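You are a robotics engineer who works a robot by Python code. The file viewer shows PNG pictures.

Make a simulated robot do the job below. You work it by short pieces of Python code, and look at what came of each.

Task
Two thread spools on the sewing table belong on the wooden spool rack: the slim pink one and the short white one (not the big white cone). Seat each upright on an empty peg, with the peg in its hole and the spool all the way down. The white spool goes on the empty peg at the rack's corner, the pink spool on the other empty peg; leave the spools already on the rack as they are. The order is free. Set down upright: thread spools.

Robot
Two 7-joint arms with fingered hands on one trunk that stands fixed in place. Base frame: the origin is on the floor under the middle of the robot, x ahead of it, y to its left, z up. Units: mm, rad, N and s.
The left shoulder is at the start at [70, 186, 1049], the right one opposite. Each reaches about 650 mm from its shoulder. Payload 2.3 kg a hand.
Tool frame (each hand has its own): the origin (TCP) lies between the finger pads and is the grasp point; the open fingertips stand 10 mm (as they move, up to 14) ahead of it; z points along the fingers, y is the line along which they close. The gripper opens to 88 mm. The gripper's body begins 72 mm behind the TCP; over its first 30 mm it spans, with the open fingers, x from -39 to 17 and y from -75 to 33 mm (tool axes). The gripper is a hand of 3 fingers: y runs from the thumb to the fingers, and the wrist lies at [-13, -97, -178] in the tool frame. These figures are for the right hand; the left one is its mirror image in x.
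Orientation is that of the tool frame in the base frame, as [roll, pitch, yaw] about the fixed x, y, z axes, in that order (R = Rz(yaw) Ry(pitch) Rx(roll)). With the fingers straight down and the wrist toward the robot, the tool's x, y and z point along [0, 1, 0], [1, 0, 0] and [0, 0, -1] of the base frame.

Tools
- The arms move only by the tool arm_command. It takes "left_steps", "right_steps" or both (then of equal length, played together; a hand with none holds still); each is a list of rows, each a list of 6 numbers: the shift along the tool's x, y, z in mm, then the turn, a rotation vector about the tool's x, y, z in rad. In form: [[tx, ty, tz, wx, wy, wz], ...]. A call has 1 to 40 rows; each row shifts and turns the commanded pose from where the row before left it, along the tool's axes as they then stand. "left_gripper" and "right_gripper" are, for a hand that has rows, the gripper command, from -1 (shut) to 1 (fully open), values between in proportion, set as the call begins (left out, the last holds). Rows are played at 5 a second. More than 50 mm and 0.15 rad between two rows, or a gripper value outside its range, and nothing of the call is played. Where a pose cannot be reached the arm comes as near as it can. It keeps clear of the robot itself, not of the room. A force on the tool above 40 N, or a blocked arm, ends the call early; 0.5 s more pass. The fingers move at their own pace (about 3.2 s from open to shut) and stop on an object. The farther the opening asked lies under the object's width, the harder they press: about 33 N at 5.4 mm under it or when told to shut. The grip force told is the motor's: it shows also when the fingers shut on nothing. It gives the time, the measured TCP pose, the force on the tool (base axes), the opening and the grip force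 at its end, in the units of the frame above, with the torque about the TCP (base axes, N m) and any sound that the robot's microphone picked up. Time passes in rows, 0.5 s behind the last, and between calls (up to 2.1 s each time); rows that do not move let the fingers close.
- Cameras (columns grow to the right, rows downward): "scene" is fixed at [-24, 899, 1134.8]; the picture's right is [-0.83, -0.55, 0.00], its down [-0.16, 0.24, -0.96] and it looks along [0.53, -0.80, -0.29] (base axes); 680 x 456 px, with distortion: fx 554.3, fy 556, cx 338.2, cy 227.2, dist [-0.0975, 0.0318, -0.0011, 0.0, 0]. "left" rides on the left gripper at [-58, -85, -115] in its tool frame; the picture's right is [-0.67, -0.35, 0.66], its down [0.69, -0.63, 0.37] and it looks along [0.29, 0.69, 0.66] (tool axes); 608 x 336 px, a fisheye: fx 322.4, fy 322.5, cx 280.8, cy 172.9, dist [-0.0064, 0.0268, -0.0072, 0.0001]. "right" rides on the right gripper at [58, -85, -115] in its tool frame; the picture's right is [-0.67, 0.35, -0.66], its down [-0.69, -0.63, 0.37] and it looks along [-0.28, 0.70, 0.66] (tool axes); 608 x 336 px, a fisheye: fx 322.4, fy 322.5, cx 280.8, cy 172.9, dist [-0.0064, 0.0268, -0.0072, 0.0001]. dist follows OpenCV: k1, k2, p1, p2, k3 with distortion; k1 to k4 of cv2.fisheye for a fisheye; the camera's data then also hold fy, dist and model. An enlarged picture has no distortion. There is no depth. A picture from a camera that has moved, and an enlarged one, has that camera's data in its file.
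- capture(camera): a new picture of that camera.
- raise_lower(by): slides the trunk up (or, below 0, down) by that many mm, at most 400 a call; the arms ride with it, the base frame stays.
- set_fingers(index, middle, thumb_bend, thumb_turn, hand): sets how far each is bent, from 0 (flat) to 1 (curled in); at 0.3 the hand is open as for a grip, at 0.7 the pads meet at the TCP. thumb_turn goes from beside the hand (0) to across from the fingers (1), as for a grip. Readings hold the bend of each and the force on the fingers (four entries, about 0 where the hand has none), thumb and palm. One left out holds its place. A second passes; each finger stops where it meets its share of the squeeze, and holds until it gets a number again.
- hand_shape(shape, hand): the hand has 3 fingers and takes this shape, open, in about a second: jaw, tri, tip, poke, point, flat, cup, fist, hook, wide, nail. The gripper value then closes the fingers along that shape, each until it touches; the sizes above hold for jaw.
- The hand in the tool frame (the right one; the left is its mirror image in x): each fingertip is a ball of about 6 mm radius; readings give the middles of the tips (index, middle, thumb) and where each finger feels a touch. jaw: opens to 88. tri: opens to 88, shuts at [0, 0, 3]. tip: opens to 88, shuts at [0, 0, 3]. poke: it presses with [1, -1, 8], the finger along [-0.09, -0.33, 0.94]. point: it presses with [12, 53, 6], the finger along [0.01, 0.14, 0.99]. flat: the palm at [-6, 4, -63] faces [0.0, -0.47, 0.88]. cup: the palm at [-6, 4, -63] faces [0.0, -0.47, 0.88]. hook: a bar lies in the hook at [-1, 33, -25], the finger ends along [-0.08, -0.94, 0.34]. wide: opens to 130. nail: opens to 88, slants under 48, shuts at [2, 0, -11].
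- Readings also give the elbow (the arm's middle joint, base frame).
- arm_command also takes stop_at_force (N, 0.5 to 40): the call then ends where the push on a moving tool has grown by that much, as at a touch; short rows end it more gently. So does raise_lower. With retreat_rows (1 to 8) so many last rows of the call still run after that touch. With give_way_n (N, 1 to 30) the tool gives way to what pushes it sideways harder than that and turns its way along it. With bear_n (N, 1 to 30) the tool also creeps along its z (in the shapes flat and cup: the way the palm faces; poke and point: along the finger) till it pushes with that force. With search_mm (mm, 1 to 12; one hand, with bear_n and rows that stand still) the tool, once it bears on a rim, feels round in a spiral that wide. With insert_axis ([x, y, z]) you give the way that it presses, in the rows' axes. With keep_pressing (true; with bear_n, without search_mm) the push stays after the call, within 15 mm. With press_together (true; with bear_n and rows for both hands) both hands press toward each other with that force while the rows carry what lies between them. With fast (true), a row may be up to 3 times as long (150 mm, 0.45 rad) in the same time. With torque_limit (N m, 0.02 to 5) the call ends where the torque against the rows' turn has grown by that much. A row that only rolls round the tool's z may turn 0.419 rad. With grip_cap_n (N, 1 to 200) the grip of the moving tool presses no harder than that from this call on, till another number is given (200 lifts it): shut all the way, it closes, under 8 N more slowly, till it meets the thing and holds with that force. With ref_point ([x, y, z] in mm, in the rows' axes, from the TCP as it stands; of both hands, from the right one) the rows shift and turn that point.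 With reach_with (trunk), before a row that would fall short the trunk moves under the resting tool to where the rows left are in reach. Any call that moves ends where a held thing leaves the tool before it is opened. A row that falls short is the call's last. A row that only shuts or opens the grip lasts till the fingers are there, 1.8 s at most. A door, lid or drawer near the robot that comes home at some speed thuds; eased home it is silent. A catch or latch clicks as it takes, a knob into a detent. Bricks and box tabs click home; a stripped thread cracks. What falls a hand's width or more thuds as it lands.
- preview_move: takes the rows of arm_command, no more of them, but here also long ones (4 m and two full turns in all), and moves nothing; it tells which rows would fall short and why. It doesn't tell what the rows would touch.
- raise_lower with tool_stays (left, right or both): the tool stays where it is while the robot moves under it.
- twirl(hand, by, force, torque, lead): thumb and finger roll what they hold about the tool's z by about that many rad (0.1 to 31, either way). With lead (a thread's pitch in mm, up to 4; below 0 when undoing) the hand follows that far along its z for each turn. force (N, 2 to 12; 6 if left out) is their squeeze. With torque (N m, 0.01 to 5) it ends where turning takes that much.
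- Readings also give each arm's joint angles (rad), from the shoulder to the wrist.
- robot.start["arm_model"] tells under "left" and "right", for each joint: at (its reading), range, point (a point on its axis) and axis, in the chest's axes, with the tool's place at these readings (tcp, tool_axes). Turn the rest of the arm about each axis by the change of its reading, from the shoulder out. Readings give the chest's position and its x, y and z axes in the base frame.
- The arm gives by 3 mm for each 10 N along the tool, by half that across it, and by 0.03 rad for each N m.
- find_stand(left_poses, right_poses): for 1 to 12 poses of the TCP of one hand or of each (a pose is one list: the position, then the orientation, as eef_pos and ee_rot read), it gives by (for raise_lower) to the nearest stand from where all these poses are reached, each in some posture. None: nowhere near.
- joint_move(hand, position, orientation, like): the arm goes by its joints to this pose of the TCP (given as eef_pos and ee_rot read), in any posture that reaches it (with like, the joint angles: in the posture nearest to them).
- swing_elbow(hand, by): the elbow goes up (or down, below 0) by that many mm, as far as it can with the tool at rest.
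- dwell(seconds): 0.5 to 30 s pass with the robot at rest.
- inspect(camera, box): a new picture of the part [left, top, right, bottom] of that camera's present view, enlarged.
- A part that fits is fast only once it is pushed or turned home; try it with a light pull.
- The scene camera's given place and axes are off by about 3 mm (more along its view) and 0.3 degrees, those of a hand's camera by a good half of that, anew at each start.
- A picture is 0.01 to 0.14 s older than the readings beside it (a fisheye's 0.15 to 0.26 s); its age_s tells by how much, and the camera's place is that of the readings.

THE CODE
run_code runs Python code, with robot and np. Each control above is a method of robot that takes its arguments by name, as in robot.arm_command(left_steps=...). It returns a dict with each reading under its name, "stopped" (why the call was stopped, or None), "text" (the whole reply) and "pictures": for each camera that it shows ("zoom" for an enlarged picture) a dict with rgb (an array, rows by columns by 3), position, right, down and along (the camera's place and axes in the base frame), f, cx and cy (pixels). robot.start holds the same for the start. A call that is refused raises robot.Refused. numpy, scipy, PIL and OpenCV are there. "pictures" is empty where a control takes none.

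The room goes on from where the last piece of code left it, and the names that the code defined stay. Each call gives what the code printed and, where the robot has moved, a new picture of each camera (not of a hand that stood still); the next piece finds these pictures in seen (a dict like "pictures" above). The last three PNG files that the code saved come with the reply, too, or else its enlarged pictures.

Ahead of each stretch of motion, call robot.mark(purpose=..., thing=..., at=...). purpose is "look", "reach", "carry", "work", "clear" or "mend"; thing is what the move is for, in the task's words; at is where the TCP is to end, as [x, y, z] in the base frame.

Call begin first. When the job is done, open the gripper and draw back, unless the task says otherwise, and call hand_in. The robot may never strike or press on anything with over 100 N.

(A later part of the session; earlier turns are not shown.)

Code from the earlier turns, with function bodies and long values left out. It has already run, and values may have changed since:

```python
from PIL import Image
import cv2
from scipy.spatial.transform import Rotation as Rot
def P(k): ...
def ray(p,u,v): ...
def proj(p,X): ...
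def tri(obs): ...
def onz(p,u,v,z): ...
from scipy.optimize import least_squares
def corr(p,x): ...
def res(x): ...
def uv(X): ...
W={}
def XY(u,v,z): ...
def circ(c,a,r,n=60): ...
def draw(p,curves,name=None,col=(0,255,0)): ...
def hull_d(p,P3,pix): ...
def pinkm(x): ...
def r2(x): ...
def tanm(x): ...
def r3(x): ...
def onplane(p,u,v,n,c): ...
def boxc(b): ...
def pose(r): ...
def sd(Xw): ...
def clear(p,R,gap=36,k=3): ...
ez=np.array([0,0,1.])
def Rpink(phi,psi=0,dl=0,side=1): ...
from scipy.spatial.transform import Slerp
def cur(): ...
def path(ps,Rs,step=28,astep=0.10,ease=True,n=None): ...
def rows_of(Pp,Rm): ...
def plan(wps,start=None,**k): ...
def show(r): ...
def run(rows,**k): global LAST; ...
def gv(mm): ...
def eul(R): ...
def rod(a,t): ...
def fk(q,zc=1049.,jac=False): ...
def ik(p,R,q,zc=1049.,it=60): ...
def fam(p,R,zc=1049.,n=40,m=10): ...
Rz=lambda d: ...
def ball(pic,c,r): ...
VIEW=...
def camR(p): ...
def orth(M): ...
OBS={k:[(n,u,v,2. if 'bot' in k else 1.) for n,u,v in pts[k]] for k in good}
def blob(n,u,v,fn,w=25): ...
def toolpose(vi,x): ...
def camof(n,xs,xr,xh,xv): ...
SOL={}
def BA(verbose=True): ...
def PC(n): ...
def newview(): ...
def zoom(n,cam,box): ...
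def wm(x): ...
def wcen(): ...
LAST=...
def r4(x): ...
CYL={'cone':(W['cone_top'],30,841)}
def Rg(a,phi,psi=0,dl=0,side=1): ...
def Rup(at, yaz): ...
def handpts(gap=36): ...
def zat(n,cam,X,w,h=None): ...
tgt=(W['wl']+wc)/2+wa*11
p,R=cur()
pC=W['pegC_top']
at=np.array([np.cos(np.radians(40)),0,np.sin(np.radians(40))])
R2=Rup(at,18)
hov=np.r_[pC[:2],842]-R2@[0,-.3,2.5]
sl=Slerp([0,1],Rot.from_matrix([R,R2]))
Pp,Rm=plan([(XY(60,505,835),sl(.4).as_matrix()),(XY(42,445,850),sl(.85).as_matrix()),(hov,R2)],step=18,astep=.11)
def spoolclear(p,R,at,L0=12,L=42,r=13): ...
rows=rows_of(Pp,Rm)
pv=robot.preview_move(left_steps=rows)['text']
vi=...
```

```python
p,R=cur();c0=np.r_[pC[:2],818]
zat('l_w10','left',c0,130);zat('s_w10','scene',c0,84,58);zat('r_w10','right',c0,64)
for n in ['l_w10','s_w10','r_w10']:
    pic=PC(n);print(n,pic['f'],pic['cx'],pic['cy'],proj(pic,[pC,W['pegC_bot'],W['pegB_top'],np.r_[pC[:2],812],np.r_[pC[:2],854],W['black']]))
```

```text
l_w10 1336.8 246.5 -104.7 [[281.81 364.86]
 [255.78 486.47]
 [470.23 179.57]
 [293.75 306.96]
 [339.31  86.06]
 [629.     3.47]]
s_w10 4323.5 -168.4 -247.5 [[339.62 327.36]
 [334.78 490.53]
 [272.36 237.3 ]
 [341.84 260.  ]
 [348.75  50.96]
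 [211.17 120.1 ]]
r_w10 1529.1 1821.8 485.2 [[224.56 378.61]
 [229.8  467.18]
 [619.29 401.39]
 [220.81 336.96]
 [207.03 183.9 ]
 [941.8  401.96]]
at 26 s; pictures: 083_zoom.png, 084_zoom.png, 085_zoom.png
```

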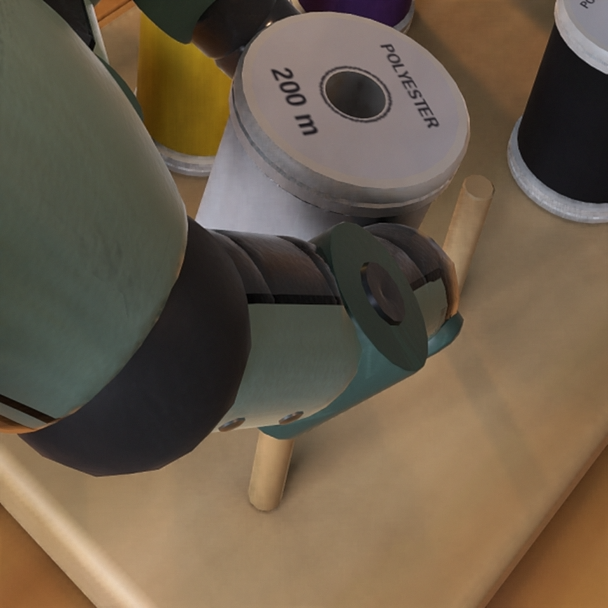

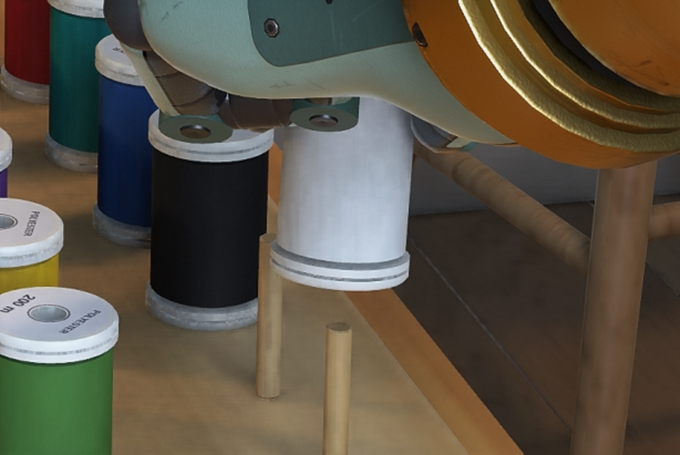

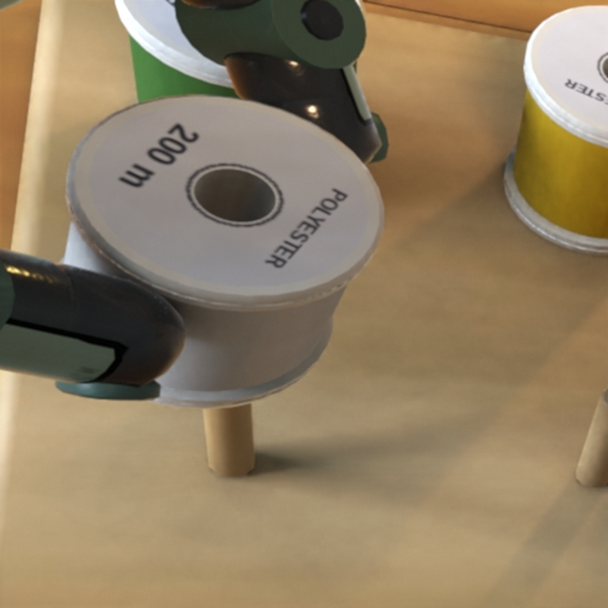

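```python
zoom('l_w10b','left',[270,100,450,260])
print(proj(PC('l_w10b'),[W['black'],W['purple']]))
def holec(n,X,w=30):
    pic=PC(n);u,v=proj(pic,X)[0];g=cv2.GaussianBlur(pic['rgb'].mean(2).astype(np.float32),(0,0),1)
    ring=proj(pic,circ(X,ez,3.72,60))-[u,v];ro=proj(pic,circ(X,ez,4.4,60))-[u,v];ri=proj(pic,circ(X,ez,3.35,60))-[u,v]
    from scipy.ndimage import map_coordinates as mc
    best=None
    for du in np.arange(-w,w+.1,.5):
        for dv in np.arange(-w,w+.1,.5):
            f=lambda r:mc(g,[r[:,1]+v+dv,r[:,0]+u+du],order=1).mean()
            s=f(ro)-f(ring)+.5*(f(ri)-f(ring))
            if best is None or s>best[0]: best=(s,u+du,v+dv)
    return best
hb=holec('l_w10b',W['black'],12);hp=holec('l_w10b',W['purple'],12);print(hb,hp)
OBS['black']+=[('l_w10b',hb[1],hb[2],1.5)];OBS['purple']+=[('l_w10b',hp[1],hp[2],1.5)]
OBS['pegB_top']+=[('l_w10',478,186,1.5)];OBS['pegC_bot']+=[('l_w10',264,497,3)]
for k in (7,8): VIEW.pop(k,None)
BA(False);print(vi,SOL['xv'][vi]*[1,1,1,1e3,1e3,1e3]);pC=W['pegC_top']
def shifted(n,X,u,v):
    q=PC(n);d=np.array([u,v])-proj(q,X)[0];q['cx']+=d[0];q['cy']+=d[1];print(n,'shift',d);return q
cr=shifted('r_w10',W['pegC_bot'],231,463);cs_=shifted('s_w10',pC,339,327);cl=PC('l_w10')
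def um(x,L=42.,rf=13.,rt=12.15,ft=4.3):
    b=np.array(x[:3]);a=np.array([x[3],x[4],1.]);a/=np.linalg.norm(a)
    return b,a,np.vstack([circ(b+a*.5,a,rf,90),circ(b+a*(ft-.5),a,rf,90)]),np.vstack([circ(b+a*ft,a,rt,90),circ(b+a*(L-ft),a,rt,90)]),np.vstack([circ(b+a*(L-ft+.5),a,rf,90),circ(b+a*(L-.6),a,rf-.1,90)])
def r5(x):
    b,a,fb,th,ft=um(x);r=list((proj(cl,b+a*42)[0]-[356,95])/2)+list((proj(cr,b+a*42)[0]-[235,195])/2)
    r+=hull_d(cs_,fb,[(270,262),(410,266),(345,291),(300,285),(390,287)])+hull_d(cs_,th,[(283,140),(279,235),(412.5,150),(407.5,245)])
    r+=[d/2 for d in hull_d(cr,fb,[(200,407),(260,399),(310,366),(332,325)])]
    return r
s5=least_squares(r5,[*pC[:2],812,0.01,0.01],diff_step=None,x_scale=[1,1,1,.02,.02],jac=lambda x:np.stack([(np.array(r5(x+e))-r5(x-e))/(2*e.sum()) for e in np.diag([.05,.05,.05,.002,.002])],1))
b,a,fb,th,ft=um(s5.x);print(s5.cost,s5.fun,'\nbottom-peg',uv(b-pC),'axis',uv(a),np.degrees(np.arccos(a[2])))
p,R=toolpose(vi,SOL['xv'][vi]);print('in tool: bottom',(b-p)@R,'axis',-a@R,'top',(b+42*a-p)@R)
for n,c in (('a',cl),('b',cs_),('c',cr)): draw(c,[fb,ft],n+'.png')
```

```text
[[309.44 356.95]
 [122.75 244.02]]
(np.float32(26.944103), np.float64(315.4448284050287), np.float64(360.9529416583237)) (np.float32(30.444485), np.float64(129.7549366154224), np.float64(246.0178897612377))
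9 [ 1.14  0.79 -0.21  0.4   0.56  2.01]
r_w10 shift [ 1.24 -4.82]
s_w10 shift [-0.62 -0.34]
39.74741251424764 [ 3.34  2.11 -2.25 -0.81 -0.96  0.25 -1.15 -0.73 -0.48  3.21  2.55 -2.18 -0.98  3.87  2.32  0.6  -3.44] 
bottom-peg [-3.5   1.29 12.61] axis [ 0.13 -0.05  0.99] 7.706166204148733
in tool: bottom [25.68 -2.71 19.92] axis [ 0.84 -0.01  0.54] top [-9.77 -2.15 -2.59]
at 26 s; pictures: a.png, b.png, c.png
```

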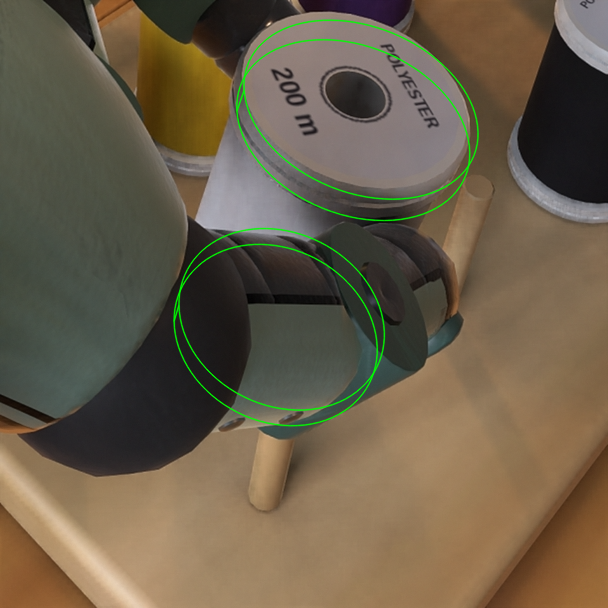

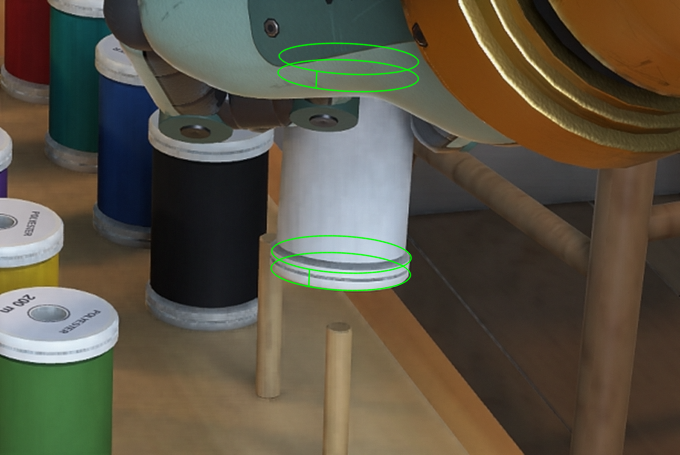

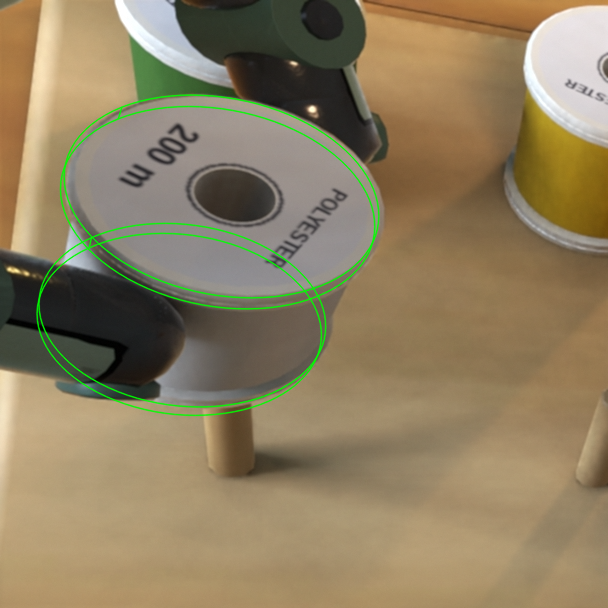

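```python
def match(A,B,u,v,h=18,w=14):
    u=int(round(u));v=int(round(v));a=A[v-h:v+h+1,u-h:u+h+1];b=B[v-h-w:v+h+w+1,u-h-w:u+h+w+1]
    if a.shape[:2]!=(2*h+1,)*2 or b.shape[:2]!=(2*(h+w)+1,)*2: return None
    m=cv2.matchTemplate(b,a,cv2.TM_CCOEFF_NORMED);j,i=np.unravel_index(m.argmax(),m.shape)
    if m.max()<.88 or not(0<i<2*w and 0<j<2*w): return None
    f=lambda l,c,r:.5*(l-r)/(l-2*c+r)
    return np.array([i-w+f(*m[j,i-1:i+2]),j-w+f(*m[j-1:j+2,i])])
def reg_right():
    LM=[W[k] for k in ('pegC_top','pegC_bot','pegB_top','pegB_bot','green','yellow','purple','black','btn')]+[XY(69.2+44*i,vv,806.4) for i in (3,4,5) for vv in (381.5,437.6)]+[XY(46,350,764)]
    ob=[]
    for n,box in (('r_rack',[0,75,140,210]),('r_mid',[60,0,330,130])):
        B=robot.inspect(camera='right',box=box)['pictures']['zoom']['rgb'];pic=PC(n)
        for X in LM:
            q=proj(pic,X)[0]
            if q.min()<33: continue
            d=match(pic['rgb'],B,*q)
            if d is not None: ob.append((pic,X,q+d))
    s=least_squares(lambda x:np.r_[x/np.repeat([1.5,.003],3),np.concatenate([(proj(corr(pic,x),X)[0]-q)/.25 for pic,X,q in ob])],np.zeros(6),x_scale='jac')
    print('right cam',len(ob),s.cost,s.x*[1,1,1,1e3,1e3,1e3]);return s.x
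xr2=reg_right()
cr=corr(PC('r_w10'),xr2);print(proj(cr,W['pegC_bot']))
def fit(f,x0,st=[.05,.05,.05,.002,.002]):
    return least_squares(f,x0,x_scale=np.array(st)*20,jac=lambda x:np.stack([(np.array(f(x+e))-f(x-e))/(2*e.sum()) for e in np.diag(st)],1))
def r5(x):
    b,a,fb,th,ft=um(x,rf=x[5],rt=x[5]-.9);r=list((proj(cl,b+a*42)[0]-[356,95])/2)+list((proj(cr,b+a*42)[0]-[235,195])/2)
    r+=hull_d(cs_,fb,[(270,262),(410,266),(345,291),(300,285),(390,287)])+hull_d(cs_,th,[(283,140),(279,235),(412.5,150),(407.5,245)])
    r+=[d/2 for d in hull_d(cr,fb,[(200,407),(260,399),(310,366),(332,325)])]
    return r
s5=fit(r5,[*s5.x[:5],12.8],[.05,.05,.05,.002,.002,.05])
b,a,fb,th,ft=um(s5.x,rf=s5.x[5]);print(s5.x[5],s5.cost,s5.fun,'\nbottom-peg',uv(b-pC),'axis',uv(a),np.degrees(np.arccos(a[2])))
p,R=toolpose(vi,SOL['xv'][vi]);print('in tool: bottom',(b-p)@R,'axis',-a@R,'top',(b+42*a-p)@R)
for n,c in (('a',cl),('b',cs_),('c',cr)): draw(c,[fb,ft],n+'.png')
```

```text
right cam 16 85.90061175147311 [-0.41 -0.33 -0.61 -0.24 -0.42  0.99]
[[230.19 463.44]]
12.952322213617494 39.08820997602199 [ 3.53  2.26 -2.16 -1.21 -1.23 -0.   -1.07 -0.71 -0.44  2.6   2.   -2.64 -1.49  3.71  2.28  0.63 -3.44] 
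bottom-peg [-3.4   1.26 12.56] axis [ 0.12 -0.05  0.99] 7.625402475213712
in tool: bottom [25.66 -2.7  20.03] axis [ 0.84 -0.01  0.54] top [-9.76 -2.16 -2.53]
at 26 s; pictures: a.png, b.png, c.png
```

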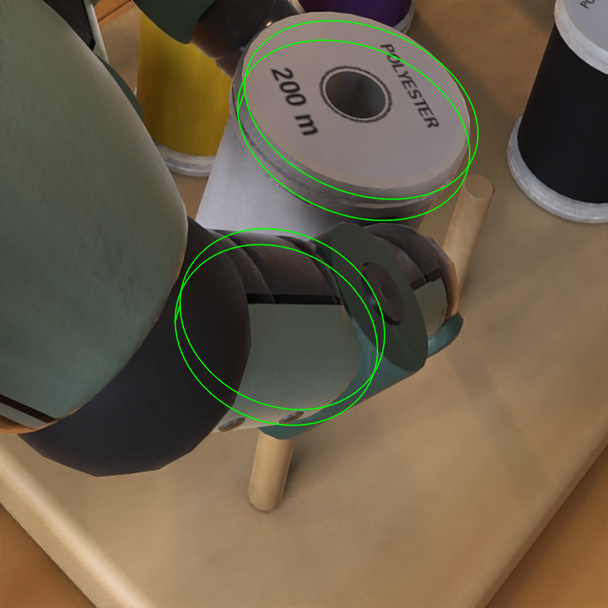

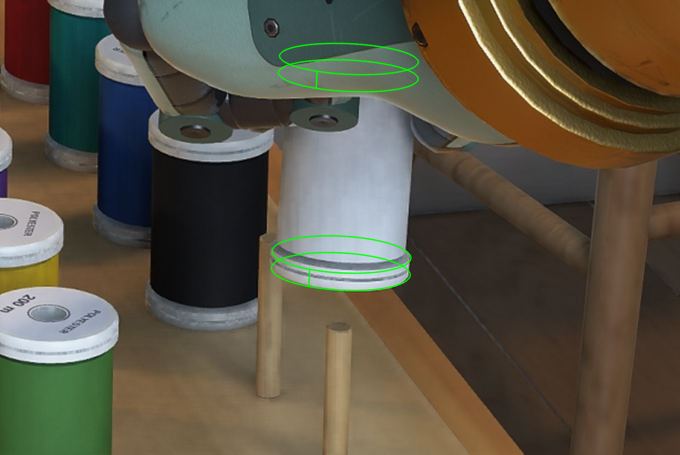

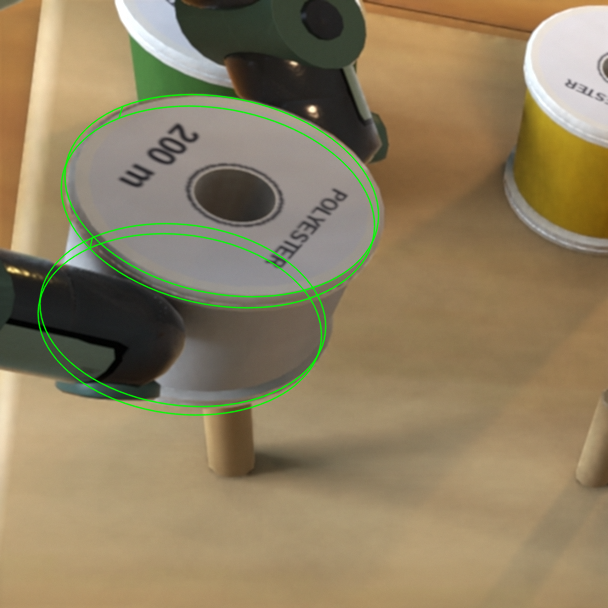

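```python
def r6(x): return r5([*x,12.9])[2:]
s6=fit(r6,s5.x[:5]);b,a,fb,th,ft=um(s6.x,rf=12.9);print(s6.cost,s6.fun,'\nbottom-peg',uv(b-pC),'axis',uv(a),np.degrees(np.arccos(a[2])))
print(tri([(cl,356,95),(cr,235,195)]),b+42*a)
p,R=toolpose(vi,SOL['xv'][vi]);bt=(b-p)@R;at=-a@R;print(bt,at)
R3=Rup(at,24);p3=pC+[0,0,3]-R3@bt
print(clear(p3-[0,0,37],R3,30))
Pp,Rm=plan([(p3,R3)],start=(p,R),n=4)
run(rows_of(Pp,Rm))
vi0=vi;vi=newview();SOL['xv'][vi]=SOL['xv'][vi0]
c0=np.r_[pC[:2],810]
xr2=reg_right()
zat('l_w11','left',c0,130);zat('s_w11','scene',pC,84,58);zat('r_w11','right',c0,64)
cl,cs_,cr=PC('l_w11'),PC('s_w11'),corr(PC('r_w11'),xr2)
b,a,fb,th,ft=um([*(pC+[0,0,3]),0,0],rf=12.9)
for n,c in (('a',cl),('b',cs_),('c',cr)): draw(c,[fb[:90],ft[90:],circ(b+42*a,a,3.7)],n+'.png');print(proj(c,[b,b+42*a]))
```

```text
24.10663524285713 [-1.29  1.5  -0.98 -0.75 -1.16 -1.26  0.09  0.89  1.81 -1.55 -1.91  3.62  2.22  0.59 -3.36] 
bottom-peg [-3.34  1.37 12.46] axis [ 0.13 -0.06  0.99] 8.160611127640818
(array([319.95, 218.78, 851.55]), array([0.49, 0.49])) [318.83 217.94 852.24]
[25.73 -2.57 20.1 ] [0.85 0.   0.53]
[(2, 'a0', 'index'), (10, 'b0', 'thumb'), (24, 'rack', 'index')]
stopped: None t 27.2
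   left_eef_pos [318.4, 223.3, 833.7]
   left_ee_rot [-3.134, 1.017, 2.002]
   left_force [-0.3, 0.6, -0.2]
   left_wrist_torque [0.0, 0.01, 0.01]
   left_finger_gap 23.5
   left_grip_force 2.8
   left_bend [0.6, 0.97, 0.59, 1.0]
   left_finger forces [2.7, 0.0, 0.1, 0.1, 2.6, 0.0]
   left_fingertips [[0.3, 16.9, 2.9], [7.6, -1.2, -45.3], [0.3, -18.0, 2.4]]
   left_joint angles [2.436, 0.998, -0.607, 2.353, -1.299, 1.037, 0.791]
   left_elbow [156.5, 386.2, 1122.1]
   chest position [3.1, 4.7, 1047.3]
   left_touch [[0.1, 13.1, 2.9], None, [-0.6, -13.2, 3.6]]
right cam 15 103.05605414851851 [-0.69 -0.39 -0.78  0.37 -1.32  1.3 ]
[[290.36 331.27]
 [384.26 102.95]]
[[339.71 218.42]
 [346.53  11.57]]
[[223.37 339.21]
 [211.2  194.84]]
at 27 s; pictures: scene, left, a.png, b.png, c.png
```

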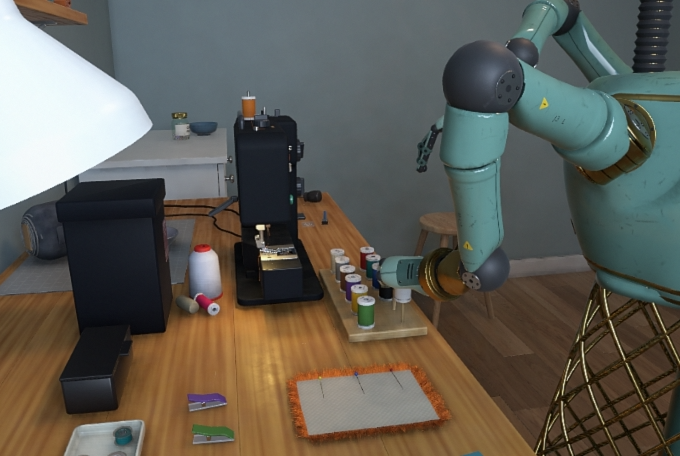

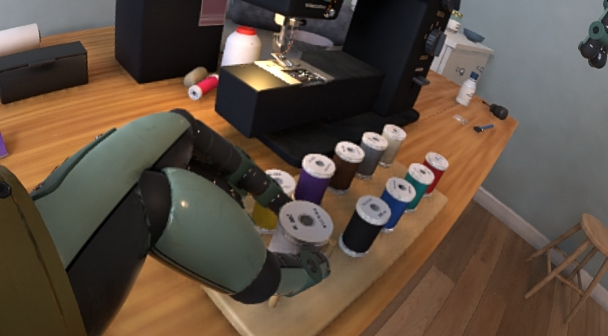

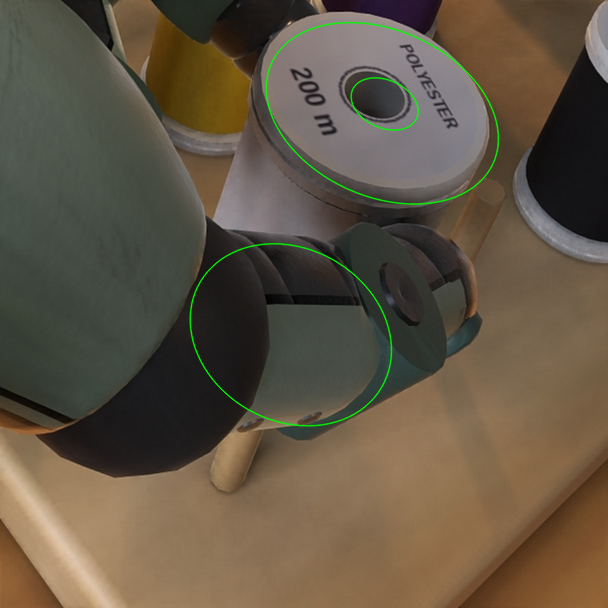

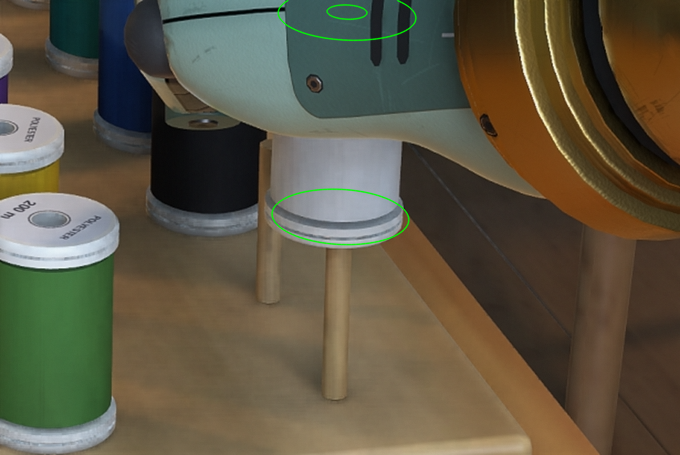

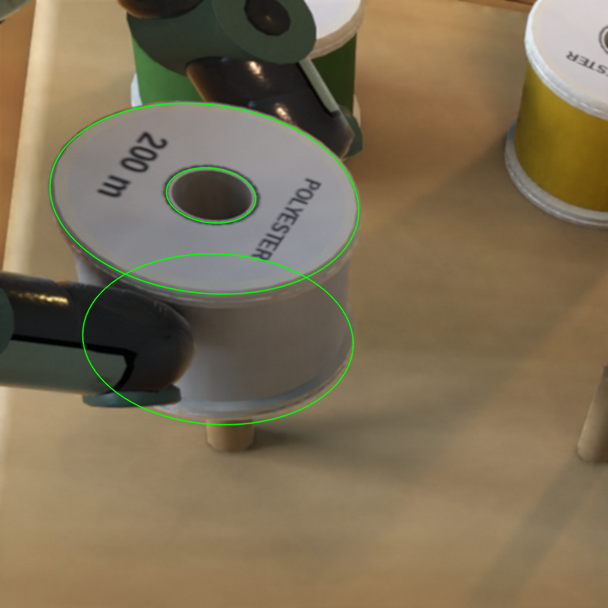

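```python
def wrows(ds):
    R=cur()[1];return [[*map(float,np.array(d,float)@R),0,0,0] for d in ds]
run(wrows([XY(0,-0.9,-0.5),[0,0,-1.5],[0,0,-1.5],[0,0,-1.5],[0,0,-2],[0,0,-2]]),stop_at_force=2)
vi0=vi;vi=newview();SOL['xv'][vi]=SOL['xv'][vi0]
zat('l_w12','left',c0-[0,0,9],130);zat('s_w12','scene',pC,84,58);zat('r_w12','right',c0,64)
cl,cs_,cr=PC('l_w12'),PC('s_w12'),corr(PC('r_w12'),xr2)
b,a,fb,th,ft=um([*(pC+[0,0,-6]),0,0],rf=12.9)
for n,c in (('a',cl),('b',cs_),('c',cr)): draw(c,[fb[:90],ft[90:],circ(b+42*a,a,3.7)],n+'.png');print(proj(c,[b,b+42*a]))
```

```text
stopped: None t 28.7
   left_eef_pos [318.5, 223.1, 824.4]
   left_ee_rot [-3.136, 1.014, 1.997]
   left_force [-0.2, 0.0, 0.0]
   left_wrist_torque [0.02, -0.02, 0.0]
   left_finger_gap 24.2
   left_grip_force 2.9
   left_bend [0.6, 0.97, 0.59, 1.0]
   left_finger forces [2.7, 0.0, 0.0, 0.1, 2.7, 0.1]
   left_fingertips [[0.3, 16.9, 2.9], [7.6, -1.2, -45.3], [-0.7, -17.7, 2.2]]
   left_joint angles [2.389, 1.045, -0.564, 2.328, -1.299, 1.025, 0.761]
   left_elbow [153.3, 391.2, 1109.2]
   chest position [3.2, 4.6, 1047.3]
   left_touch [[0.3, 13.2, 2.4], None, [-1.3, -13.5, 3.3]]
[[290.19 330.22]
 [383.02 101.14]]
[[338.28 261.96]
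 [345.05  56.41]]
[[225.58 365.38]
 [214.11 229.31]]
at 29 s; pictures: scene, left, a.png, b.png, c.png
```

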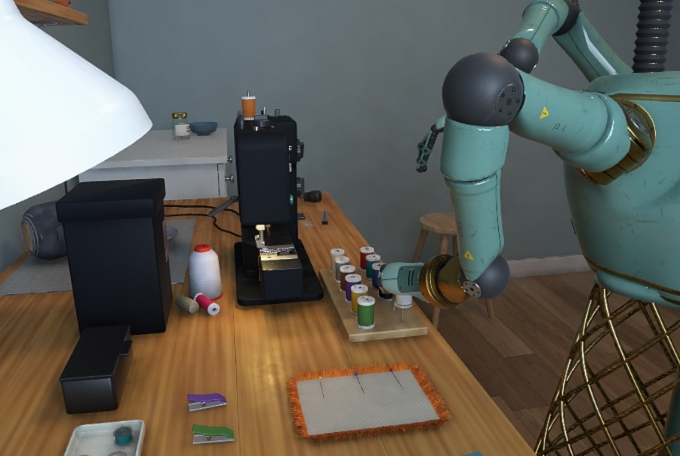

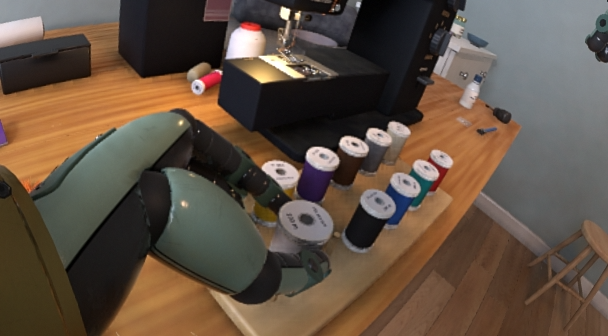

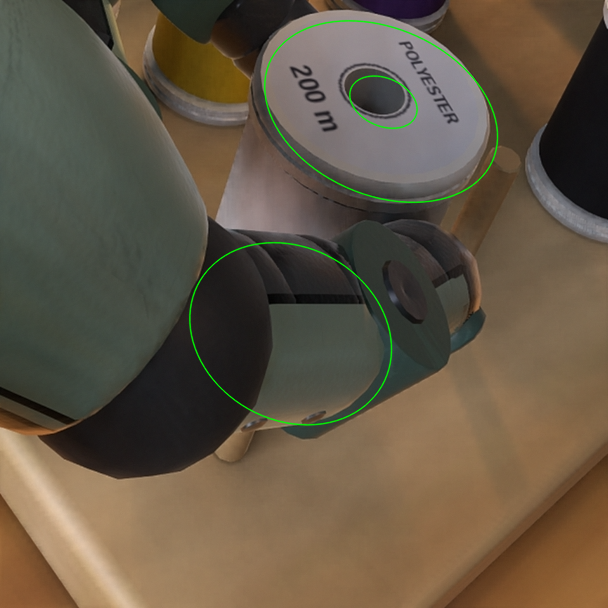

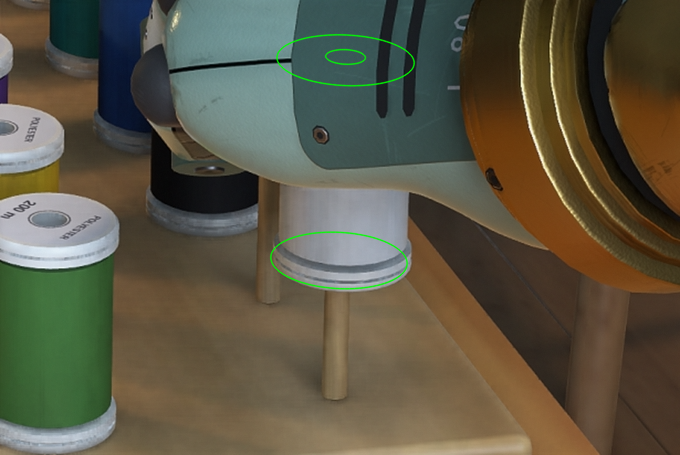

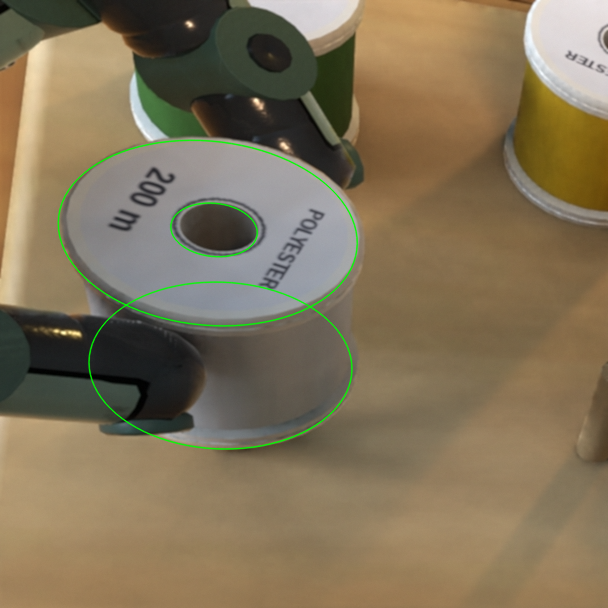

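```python
p,R=toolpose(vi,SOL['xv'][vi]);ax=p+R@np.array([-0.5,-1.2,3.0])
dz=np.array([0,3,7,12,17,21,24,26,27.3,28.3]);an=np.array([0,1.5,4,7.5,10.5,13,14,14,14,14])
Pp=np.array([ax+Rz(t)@(p-ax)-ez*z+XY(-.4,.3,0)*min(1,z/7) for z,t in zip(dz,an)]);Rm=np.array([Rz(t)@R for t in an])
print([clear(a,b,26,1) for a,b in zip(Pp,Rm)],clear(Pp[-1],Rm[-1],34))
rows=rows_of(Pp,Rm);pv=robot.preview_move(left_steps=rows)['text'];print(pv)
if pv.startswith('every row'):
    run(rows,stop_at_force=2.5)
    vi0=vi;vi=newview();SOL['xv'][vi]=SOL['xv'][vi0]
    zat('l_w13','left',pC-[0,0,12],170);zat('s_w13','scene',pC,100,70);zat('r_w13','right',pC,90)
    cl,cs_,cr=PC('l_w13'),PC('s_w13'),corr(PC('r_w13'),xr2)
    b,a,fb,th,ft=um([*W['pegC_bot'],0,0],rf=12.9)
    for n,c in (('a',cl),('b',cs_),('c',cr)): draw(c,[fb[:90],ft[90:],circ(b+42*a,a,3.7)],n+'.png')
```

```text
[[(20, 'a0', 'index')], [(18, 'a0', 'index')], [(14, 'a0', 'index')], [(11, 'a0', 'index')], [(9, 'a0', 'index')], [(8, 'a0', 'index')], [(8, 'a0', 'index')], [(7, 'a0', 'index')], [(7, 'a0', 'index')], [(7, 'a0', 'index')]] [(5, 'a0', 'index'), (12, 'b0', 'thumb'), (23, 'rack', 'index')]
every row is in reach
left fingertips at the last pose, as now bent (base frame): [[333.0, 232.0, 794.0], [290.0, 255.0, 814.0], [305.0, 210.0, 796.0]]
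stopped: None t 31.0
   left_eef_pos [317.2, 223.7, 796.1]
   left_ee_rot [-3.135, 1.015, 2.239]
   left_force [0.4, 0.1, 1.1]
   left_wrist_torque [0.02, 0.0, -0.01]
   left_finger_gap 24.3
   left_grip_force 2.8
   left_bend [0.6, 0.97, 0.59, 1.0]
   left_finger forces [2.6, 0.0, 0.0, 0.1, 2.8, 0.0]
   left_fingertips [[0.3, 16.9, 2.9], [7.6, -1.2, -45.3], [-0.7, -17.7, 2.2]]
   left_joint angles [2.169, 1.421, -0.272, 2.37, -1.044, 1.004, 0.346]
   left_elbow [105.1, 412.3, 1046.8]
   chest position [3.2, 3.0, 1050.4]
   left_touch [[-0.2, 12.5, 3.6], None, [-1.8, -12.8, 2.9]]
at 31 s; pictures: scene, left, a.png, b.png, c.png
```

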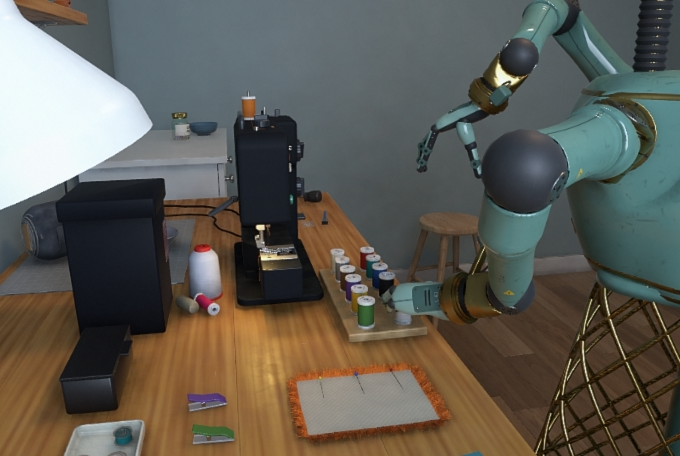

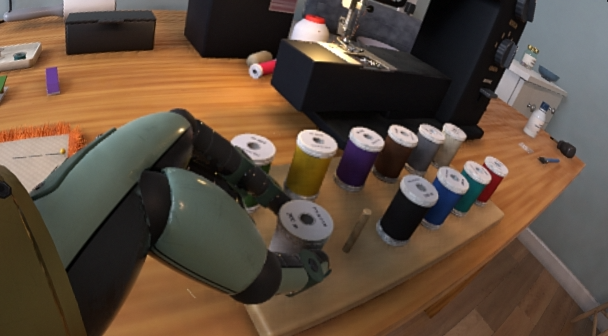

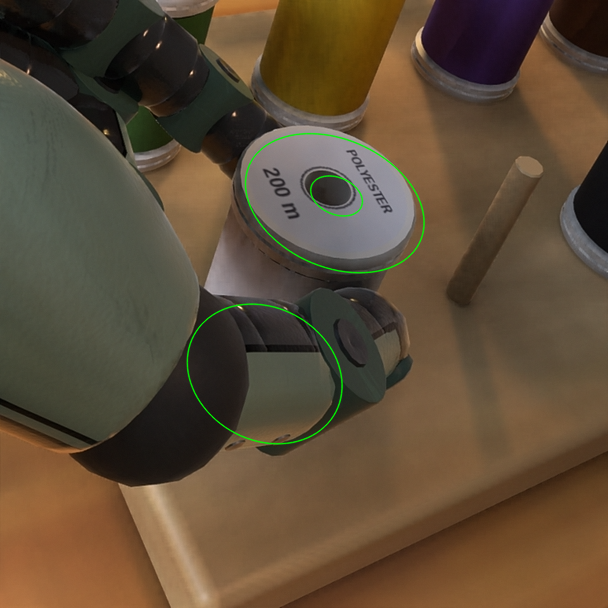

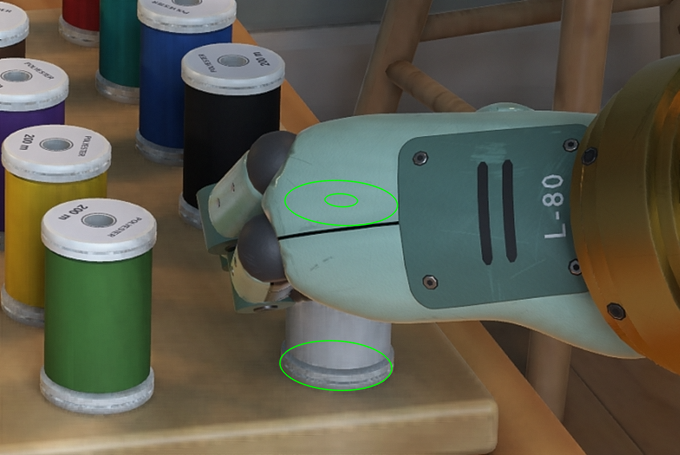

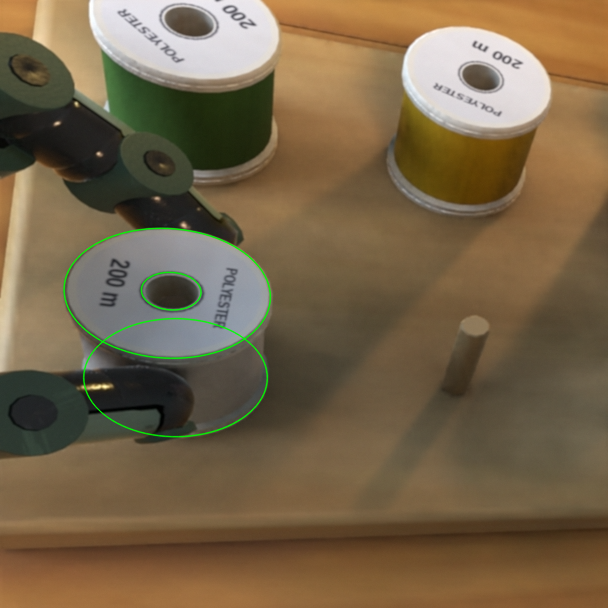

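```python
zat('l_p13','left',W['pink_end'],70)
s2=fit(r2,[177,660,760.4,.48,56,9.8],[.05,.05,.05,.002,.05,.05]);print(s2.x,s2.cost)
pc,pa,c1,c2=pinkm(s2.x);pn=np.cross(ez,pa);print(pc,pa)
s3=fit(r3,[187,692,761.3,.6,42,10.6,8.9],[.05,.05,.05,.002,.05,.05,.05]);tc,ta,tcs=tanm(s3.x);print(s3.x)
print('tan in pink frame',[((q-pc)@pa,(q-pc)@pn) for q in (tc,tc+ta*s3.x[4])])
draw(PC('l_p13'),[c1,c2]+tcs,'a.png')
CYL['b0']=(XY(69.2,381.5,0),13,806.5)
sd0=sd
def sd(Xw):
    o=sd0(Xw);d=Xw-tc;s=d@ta;r=np.linalg.norm(d-np.outer(s,ta),axis=1)
    q=np.stack([r-10.8,np.maximum(-s,s-43)],1);o['tan']=np.linalg.norm(np.maximum(q,0),axis=1)+np.minimum(q.max(1),0);return o
qn=np.array(LAST['left_joint angles'])
for dl in (0,-4):
  for phi in (56,60,64,68):
    for psi in (4,8,12):
        R=Rg(pa,phi,psi,dl,1);p=pc+pa*11.5-R[:,2]*2.5;print(dl,phi,psi,clear(p,R,30,5))
```

```text
[177.59 660.03 760.2    0.48  56.4    9.73] 7.040156427630068
[592.29 341.14 760.2 ] [ 0.96 -0.3   0.  ]
[187.42 692.12 761.19   0.61  42.46  10.64   8.93]
tan in pink frame [(np.float64(23.64054395840417), np.float64(23.820666213806785)), (np.float64(65.75652340369854), np.float64(29.230238983601243))]
0 56 4 [(-4, 'head', 'cam'), (2, 'table', 'index'), (6, 'bed', 'cuff'), (6, 'tan', 'index'), (16, 'mbase', 'thumb')]
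0 56 8 [(-1, 'head', 'cam'), (0, 'table', 'index'), (6, 'tan', 'index'), (8, 'bed', 'cuff'), (17, 'mbase', 'thumb')]
0 56 12 [(-1, 'table', 'index'), (4, 'head', 'cam'), (6, 'tan', 'index'), (10, 'bed', 'cuff'), (18, 'mbase', 'thumb')]
0 60 4 [(2, 'table', 'index'), (4, 'head', 'cam'), (6, 'tan', 'index'), (9, 'bed', 'cuff'), (16, 'mbase', 'thumb')]
0 60 8 [(0, 'table', 'index'), (6, 'tan', 'index'), (7, 'head', 'cam'), (11, 'bed', 'cuff'), (17, 'mbase', 'thumb')]
0 60 12 [(-1, 'table', 'index'), (6, 'tan', 'index'), (11, 'head', 'cam'), (13, 'bed', 'cuff'), (17, 'mbase', 'thumb')]
0 64 4 [(2, 'table', 'index'), (6, 'tan', 'index'), (12, 'bed', 'cuff'), (12, 'head', 'cam'), (16, 'mbase', 'thumb')]
0 64 8 [(1, 'table', 'index'), (6, 'tan', 'index'), (14, 'bed', 'cuff'), (14, 'head', 'cam'), (17, 'mbase', 'thumb')]
0 64 12 [(-1, 'table', 'index'), (6, 'tan', 'index'), (15, 'bed', 'cuff'), (17, 'head', 'cam'), (17, 'mbase', 'thumb')]
0 68 4 [(2, 'table', 'index'), (6, 'tan', 'index'), (14, 'bed', 'cuff'), (16, 'mbase', 'thumb'), (21, 'head', 'cam')]
0 68 8 [(1, 'table', 'middle'), (6, 'tan', 'index'), (15, 'bed', 'cuff'), (17, 'mbase', 'thumb'), (22, 'head', 'cam')]
0 68 12 [(-1, 'table', 'middle'), (6, 'tan', 'index'), (17, 'bed', 'cuff'), (17, 'mbase', 'thumb'), (24, 'head', 'cam')]
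-4 56 4 [(2, 'table', 'index'), (3, 'head', 'cam'), (5, 'tan', 'index'), (13, 'bed', 'cuff'), (17, 'mbase', 'thumb')]
-4 56 8 [(0, 'table', 'index'), (5, 'tan', 'index'), (6, 'head', 'cam'), (14, 'bed', 'cuff'), (18, 'mbase', 'thumb')]
-4 56 12 [(-1, 'table', 'index'), (5, 'tan', 'index'), (10, 'head', 'cam'), (16, 'bed', 'cuff'), (18, 'mbase', 'thumb')]
-4 60 4 [(2, 'table', 'index'), (5, 'tan', 'index'), (11, 'head', 'cam'), (16, 'bed', 'cuff'), (17, 'mbase', 'thumb')]
-4 60 8 [(0, 'table', 'index'), (5, 'tan', 'index'), (14, 'head', 'cam'), (18, 'bed', 'cuff'), (18, 'mbase', 'thumb')]
-4 60 12 [(-1, 'table', 'index'), (5, 'tan', 'index'), (17, 'head', 'cam'), (18, 'mbase', 'thumb'), (19, 'bed', 'cuff')]
-4 64 4 [(2, 'table', 'index'), (5, 'tan', 'index'), (17, 'mbase', 'thumb'), (19, 'bed', 'cuff'), (20, 'head', 'cam')]
-4 64 8 [(1, 'table', 'index'), (5, 'tan', 'index'), (18, 'mbase', 'thumb'), (20, 'bed', 'cuff'), (21, 'head', 'cam')]
-4 64 12 [(-1, 'table', 'index'), (5, 'tan', 'index'), (18, 'mbase', 'thumb'), (22, 'bed', 'cuff'), (24, 'head', 'cam')]
-4 68 4 [(2, 'table', 'index'), (5, 'tan', 'index'), (17, 'mbase', 'thumb'), (21, 'bed', 'cuff'), (28, 'head', 'cam')]
-4 68 8 [(1, 'table', 'middle'), (5, 'tan', 'index'), (18, 'mbase', 'thumb'), (22, 'bed', 'cuff'), (29, 'head', 'cam')]
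-4 68 12 [(-1, 'table', 'middle'), (5, 'tan', 'index'), (18, 'mbase', 'thumb'), (24, 'bed', 'cuff'), (31, 'head', 'cam')]
at 31 s; pictures: a.png
```

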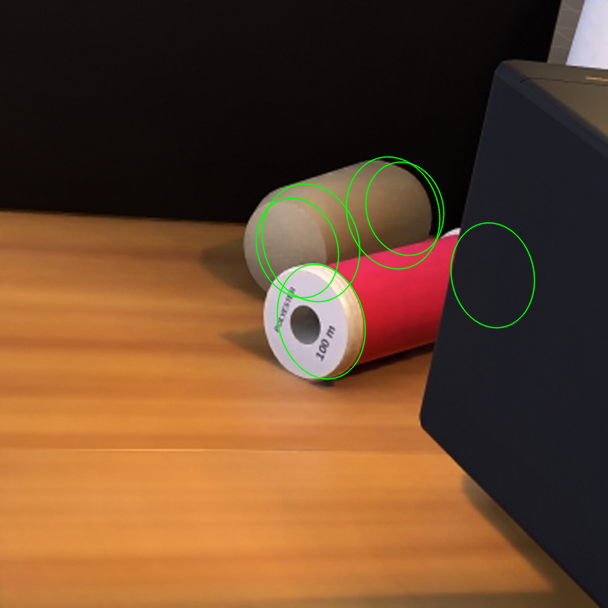

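```python
p,R=cur()
R4=Rg(pa,66,2,-2,1);g4=pc+pa*11.5-R4@[0,-.5,2.4];print(clear(g4,R4,31,6))
pre=g4-pa*24+[0,0,15]
sl=Slerp([0,1],Rot.from_matrix([R,R4]))
P1,M1=plan([(p+XY(-3,0,26),R)],n=3)
P2,M2=plan([(XY(66,420,850),sl(.15).as_matrix()),(XY(105,565,836),sl(.8).as_matrix()),(pre-pa*22+[0,0,16],R4),(pre,R4)],start=(P1[-1],R),step=30)
for a,b in list(zip(P1,M1))+list(zip(P2,M2)): print(uv(a).round(),clear(a,b,33,2))
rowsA=[[0]*6]*3+rows_of(P1,M1);rowsB=rows_of(P2,M2)
pv=robot.preview_move(left_steps=rowsA+rowsB+rows_of(*plan([(g4,R4)],start=(pre,R4),n=2)))['text'];print(pv)
```

```text
[(3, 'table', 'index'), (5, 'tan', 'index'), (16, 'bed', 'cuff'), (17, 'mbase', 'thumb'), (20, 'head', 'cam'), (28, 'a0', 'wrist')]
[ 66. 382. 796.] [(2, 'b0', 'thumb'), (7, 'a0', 'index')]
[ 65. 382. 804.] [(3, 'b0', 'thumb'), (8, 'a0', 'index')]
[ 64. 382. 814.] [(5, 'b0', 'thumb'), (13, 'a0', 'index')]
[ 63. 382. 822.] [(11, 'b0', 'thumb'), (18, 'a0', 'index')]
[ 63. 382. 822.] [(11, 'b0', 'thumb'), (18, 'a0', 'index')]
[ 63. 393. 833.] [(19, 'b0', 'thumb'), (21, 'a0', 'index')]
[ 64. 408. 846.] [(32, 'a0', 'index'), (32, 'b0', 'thumb')]
[ 67. 426. 850.] [(36, 'a0', 'index'), (37, 'b0', 'thumb')]
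[ 71. 449. 849.] [(35, 'a0', 'thumb'), (44, 'a1', 'thumb')]
[ 77. 475. 848.] [(34, 'a0', 'thumb'), (40, 'a1', 'thumb')]
[ 84. 503. 845.] [(43, 'a0', 'thumb'), (46, 'a1', 'thumb')]
[ 93. 532. 841.] [(51, 'bed', 'thumb'), (59, 'a0', 'thumb')]
[102. 559. 837.] [(39, 'bed', 'thumb'), (56, 'a0', 'cuff')]
[112. 583. 831.] [(28, 'bed', 'thumb'), (54, 'a0', 'cuff')]
[122. 606. 819.] [(18, 'bed', 'thumb'), (53, 'a0', 'cuff')]
[132. 626. 807.] [(19, 'bed', 'thumb'), (48, 'a0', 'wrist')]
[142. 641. 795.] [(23, 'bed', 'thumb'), (36, 'table', 'index')]
[154. 649. 785.] [(24, 'bed', 'thumb'), (26, 'table', 'index')]
[164. 654. 776.] [(18, 'table', 'index'), (22, 'bed', 'thumb')]
every row is in reach
left fingertips at the last pose, as now bent (base frame): [[610.0, 354.0, 760.0], [560.0, 352.0, 774.0], [598.0, 321.0, 763.0]]
at 31 s; pictures: scene
```

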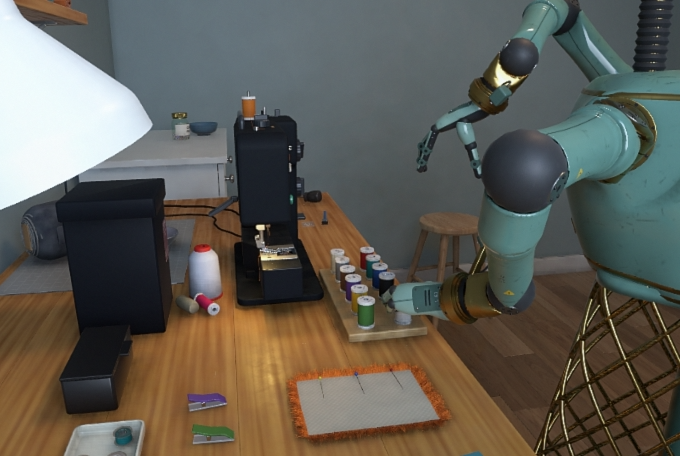

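```python
robot.mark(purpose='clear',thing='short white spool',at=[float(a) for a in P1[-1]])
run(rowsA,left_gripper=gv(34))
if LAST['stopped'] is None and LAST['left_finger_gap']>30 and max(LAST['left_finger forces'])<.6:
    robot.mark(purpose='reach',thing='slim pink spool',at=[float(a) for a in g4])
    run(rowsB,left_gripper=gv(30));print(pre,eul(R4))
    vi=newview();SOL['xv'][vi]=np.zeros(6)
    p,R=cur();mid=(p+pc+pa*28)/2
    zat('l_p14','left',mid,140);zat('s_p14','scene',mid,100,68)
    for n in ['l_p14','s_p14']:
        pic=PC(n);draw(pic,[c1,c2,circ(pc,pa,3.1),tcs[0]]+[ball(pic,p+R@LAST['left_fingertips'][i],6) for i in (0,2)],n+'.png')
        print(n,proj(pic,[pc,tc]),proj(pic,p+np.array(LAST['left_fingertips'])@R.T))
```

```text
stopped: None t 33.5
   left_eef_pos [316.3, 224.6, 822.1]
   left_ee_rot [-3.131, 1.015, 2.242]
   left_force [0.9, 0.1, -1.5]
   left_wrist_torque [-0.01, 0.0, 0.03]
   left_finger_gap 32.9
   left_grip_force 0.1
   left_bend [0.55, 0.93, 0.55, 1.0]
   left_finger forces [0.1, 0.0, 0.1, 0.0, 0.1, 0.1]
   left_fingertips [[-0.1, 21.9, 3.3], [7.1, -2.2, -40.4], [-0.2, -22.8, 2.2]]
   left_joint angles [2.321, 1.194, -0.489, 2.473, -1.026, 1.159, 0.473]
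   left_elbow [136.5, 402.8, 1083.4]
   chest position [3.5, 2.9, 1050.4]
stopped: None t 37.3
   left_eef_pos [578.9, 346.6, 778.5]
   left_ee_rot [-3.045, 1.148, 2.896]
   left_force [-0.5, 0.1, 0.8]
   left_wrist_torque [0.01, 0.0, -0.02]
   left_finger_gap 31.8
   left_grip_force 0.0
   left_bend [0.57, 0.93, 0.55, 1.0]
   left_finger forces [0.0, 0.0, 0.0, 0.0, 0.1, 0.1]
   left_fingertips [[0.8, 20.1, 3.1], [6.0, -3.0, -39.7], [1.5, -22.4, 2.1]]
   left_joint angles [1.503, 0.623, 0.459, 1.131, -0.171, 0.754, 0.965]
   left_elbow [257.5, 310.7, 1014.7]
   chest position [4.9, 1.8, 1050.3]
[578.46 346.07 776.16] [-3.055946709539072, 1.15055117687427, 2.8837989357994815]
l_p14 [[217.7  329.88]
 [282.24 181.41]] [[ 128.24  133.43]
 [-109.31  204.53]
 [ 257.42  412.09]]
s_p14 [[363.92 269.46]
 [229.07 260.1 ]] [[299.22 249.21]
 [462.69 229.43]
 [466.14 200.09]]
at 37 s; pictures: scene, left, l_p14.png, s_p14.png
```

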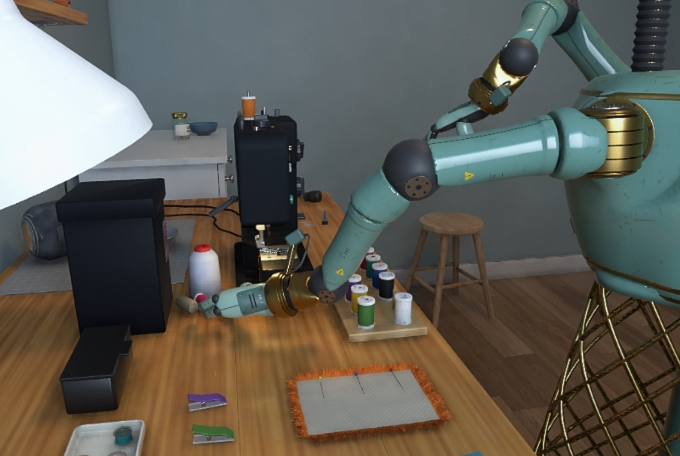

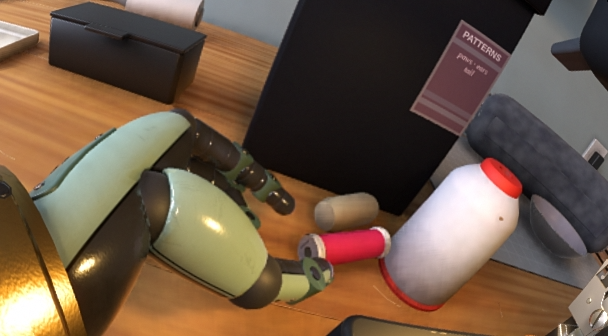

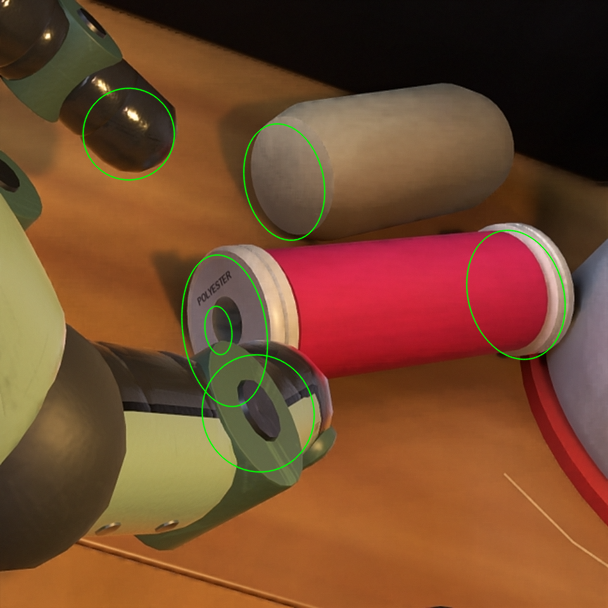

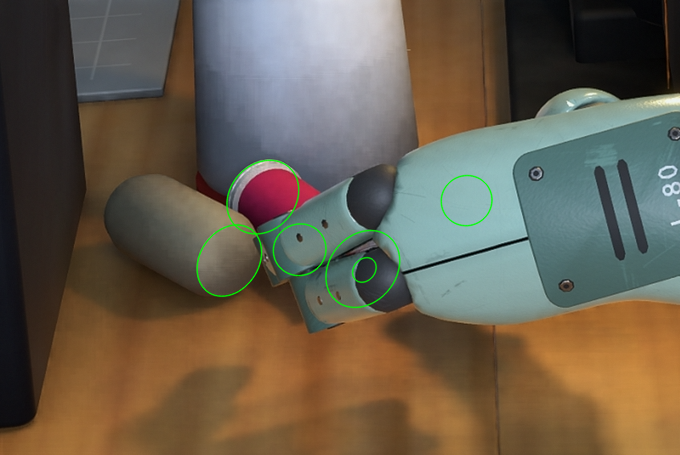

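```python
zoom('l_p14b','left',[440,140,550,250]);zoom('l_p14c','left',[400,10,530,145]);zoom('s_p14c','scene',[150,205,235,270])
X,e=tri([(PC('s_pink'),375,112),(PC('l_pink'),252,20)]);print(X,e,proj(PC('l_p14b'),[X,W['cone_top']]))
Image.fromarray(P('l_p14b')['rgb']).save('a.png');Image.fromarray(P('l_p14c')['rgb']).save('b.png')
Image.fromarray(P('l_mid')['rgb'][220:330,200:340]).resize((840,660),Image.BICUBIC).save('c.png')
```

```text
[640.43 281.57 825.94] [0.01 0.01] [[273.86 394.86]
 [297.23 214.86]]
at 37 s; pictures: a.png, b.png, c.png
```

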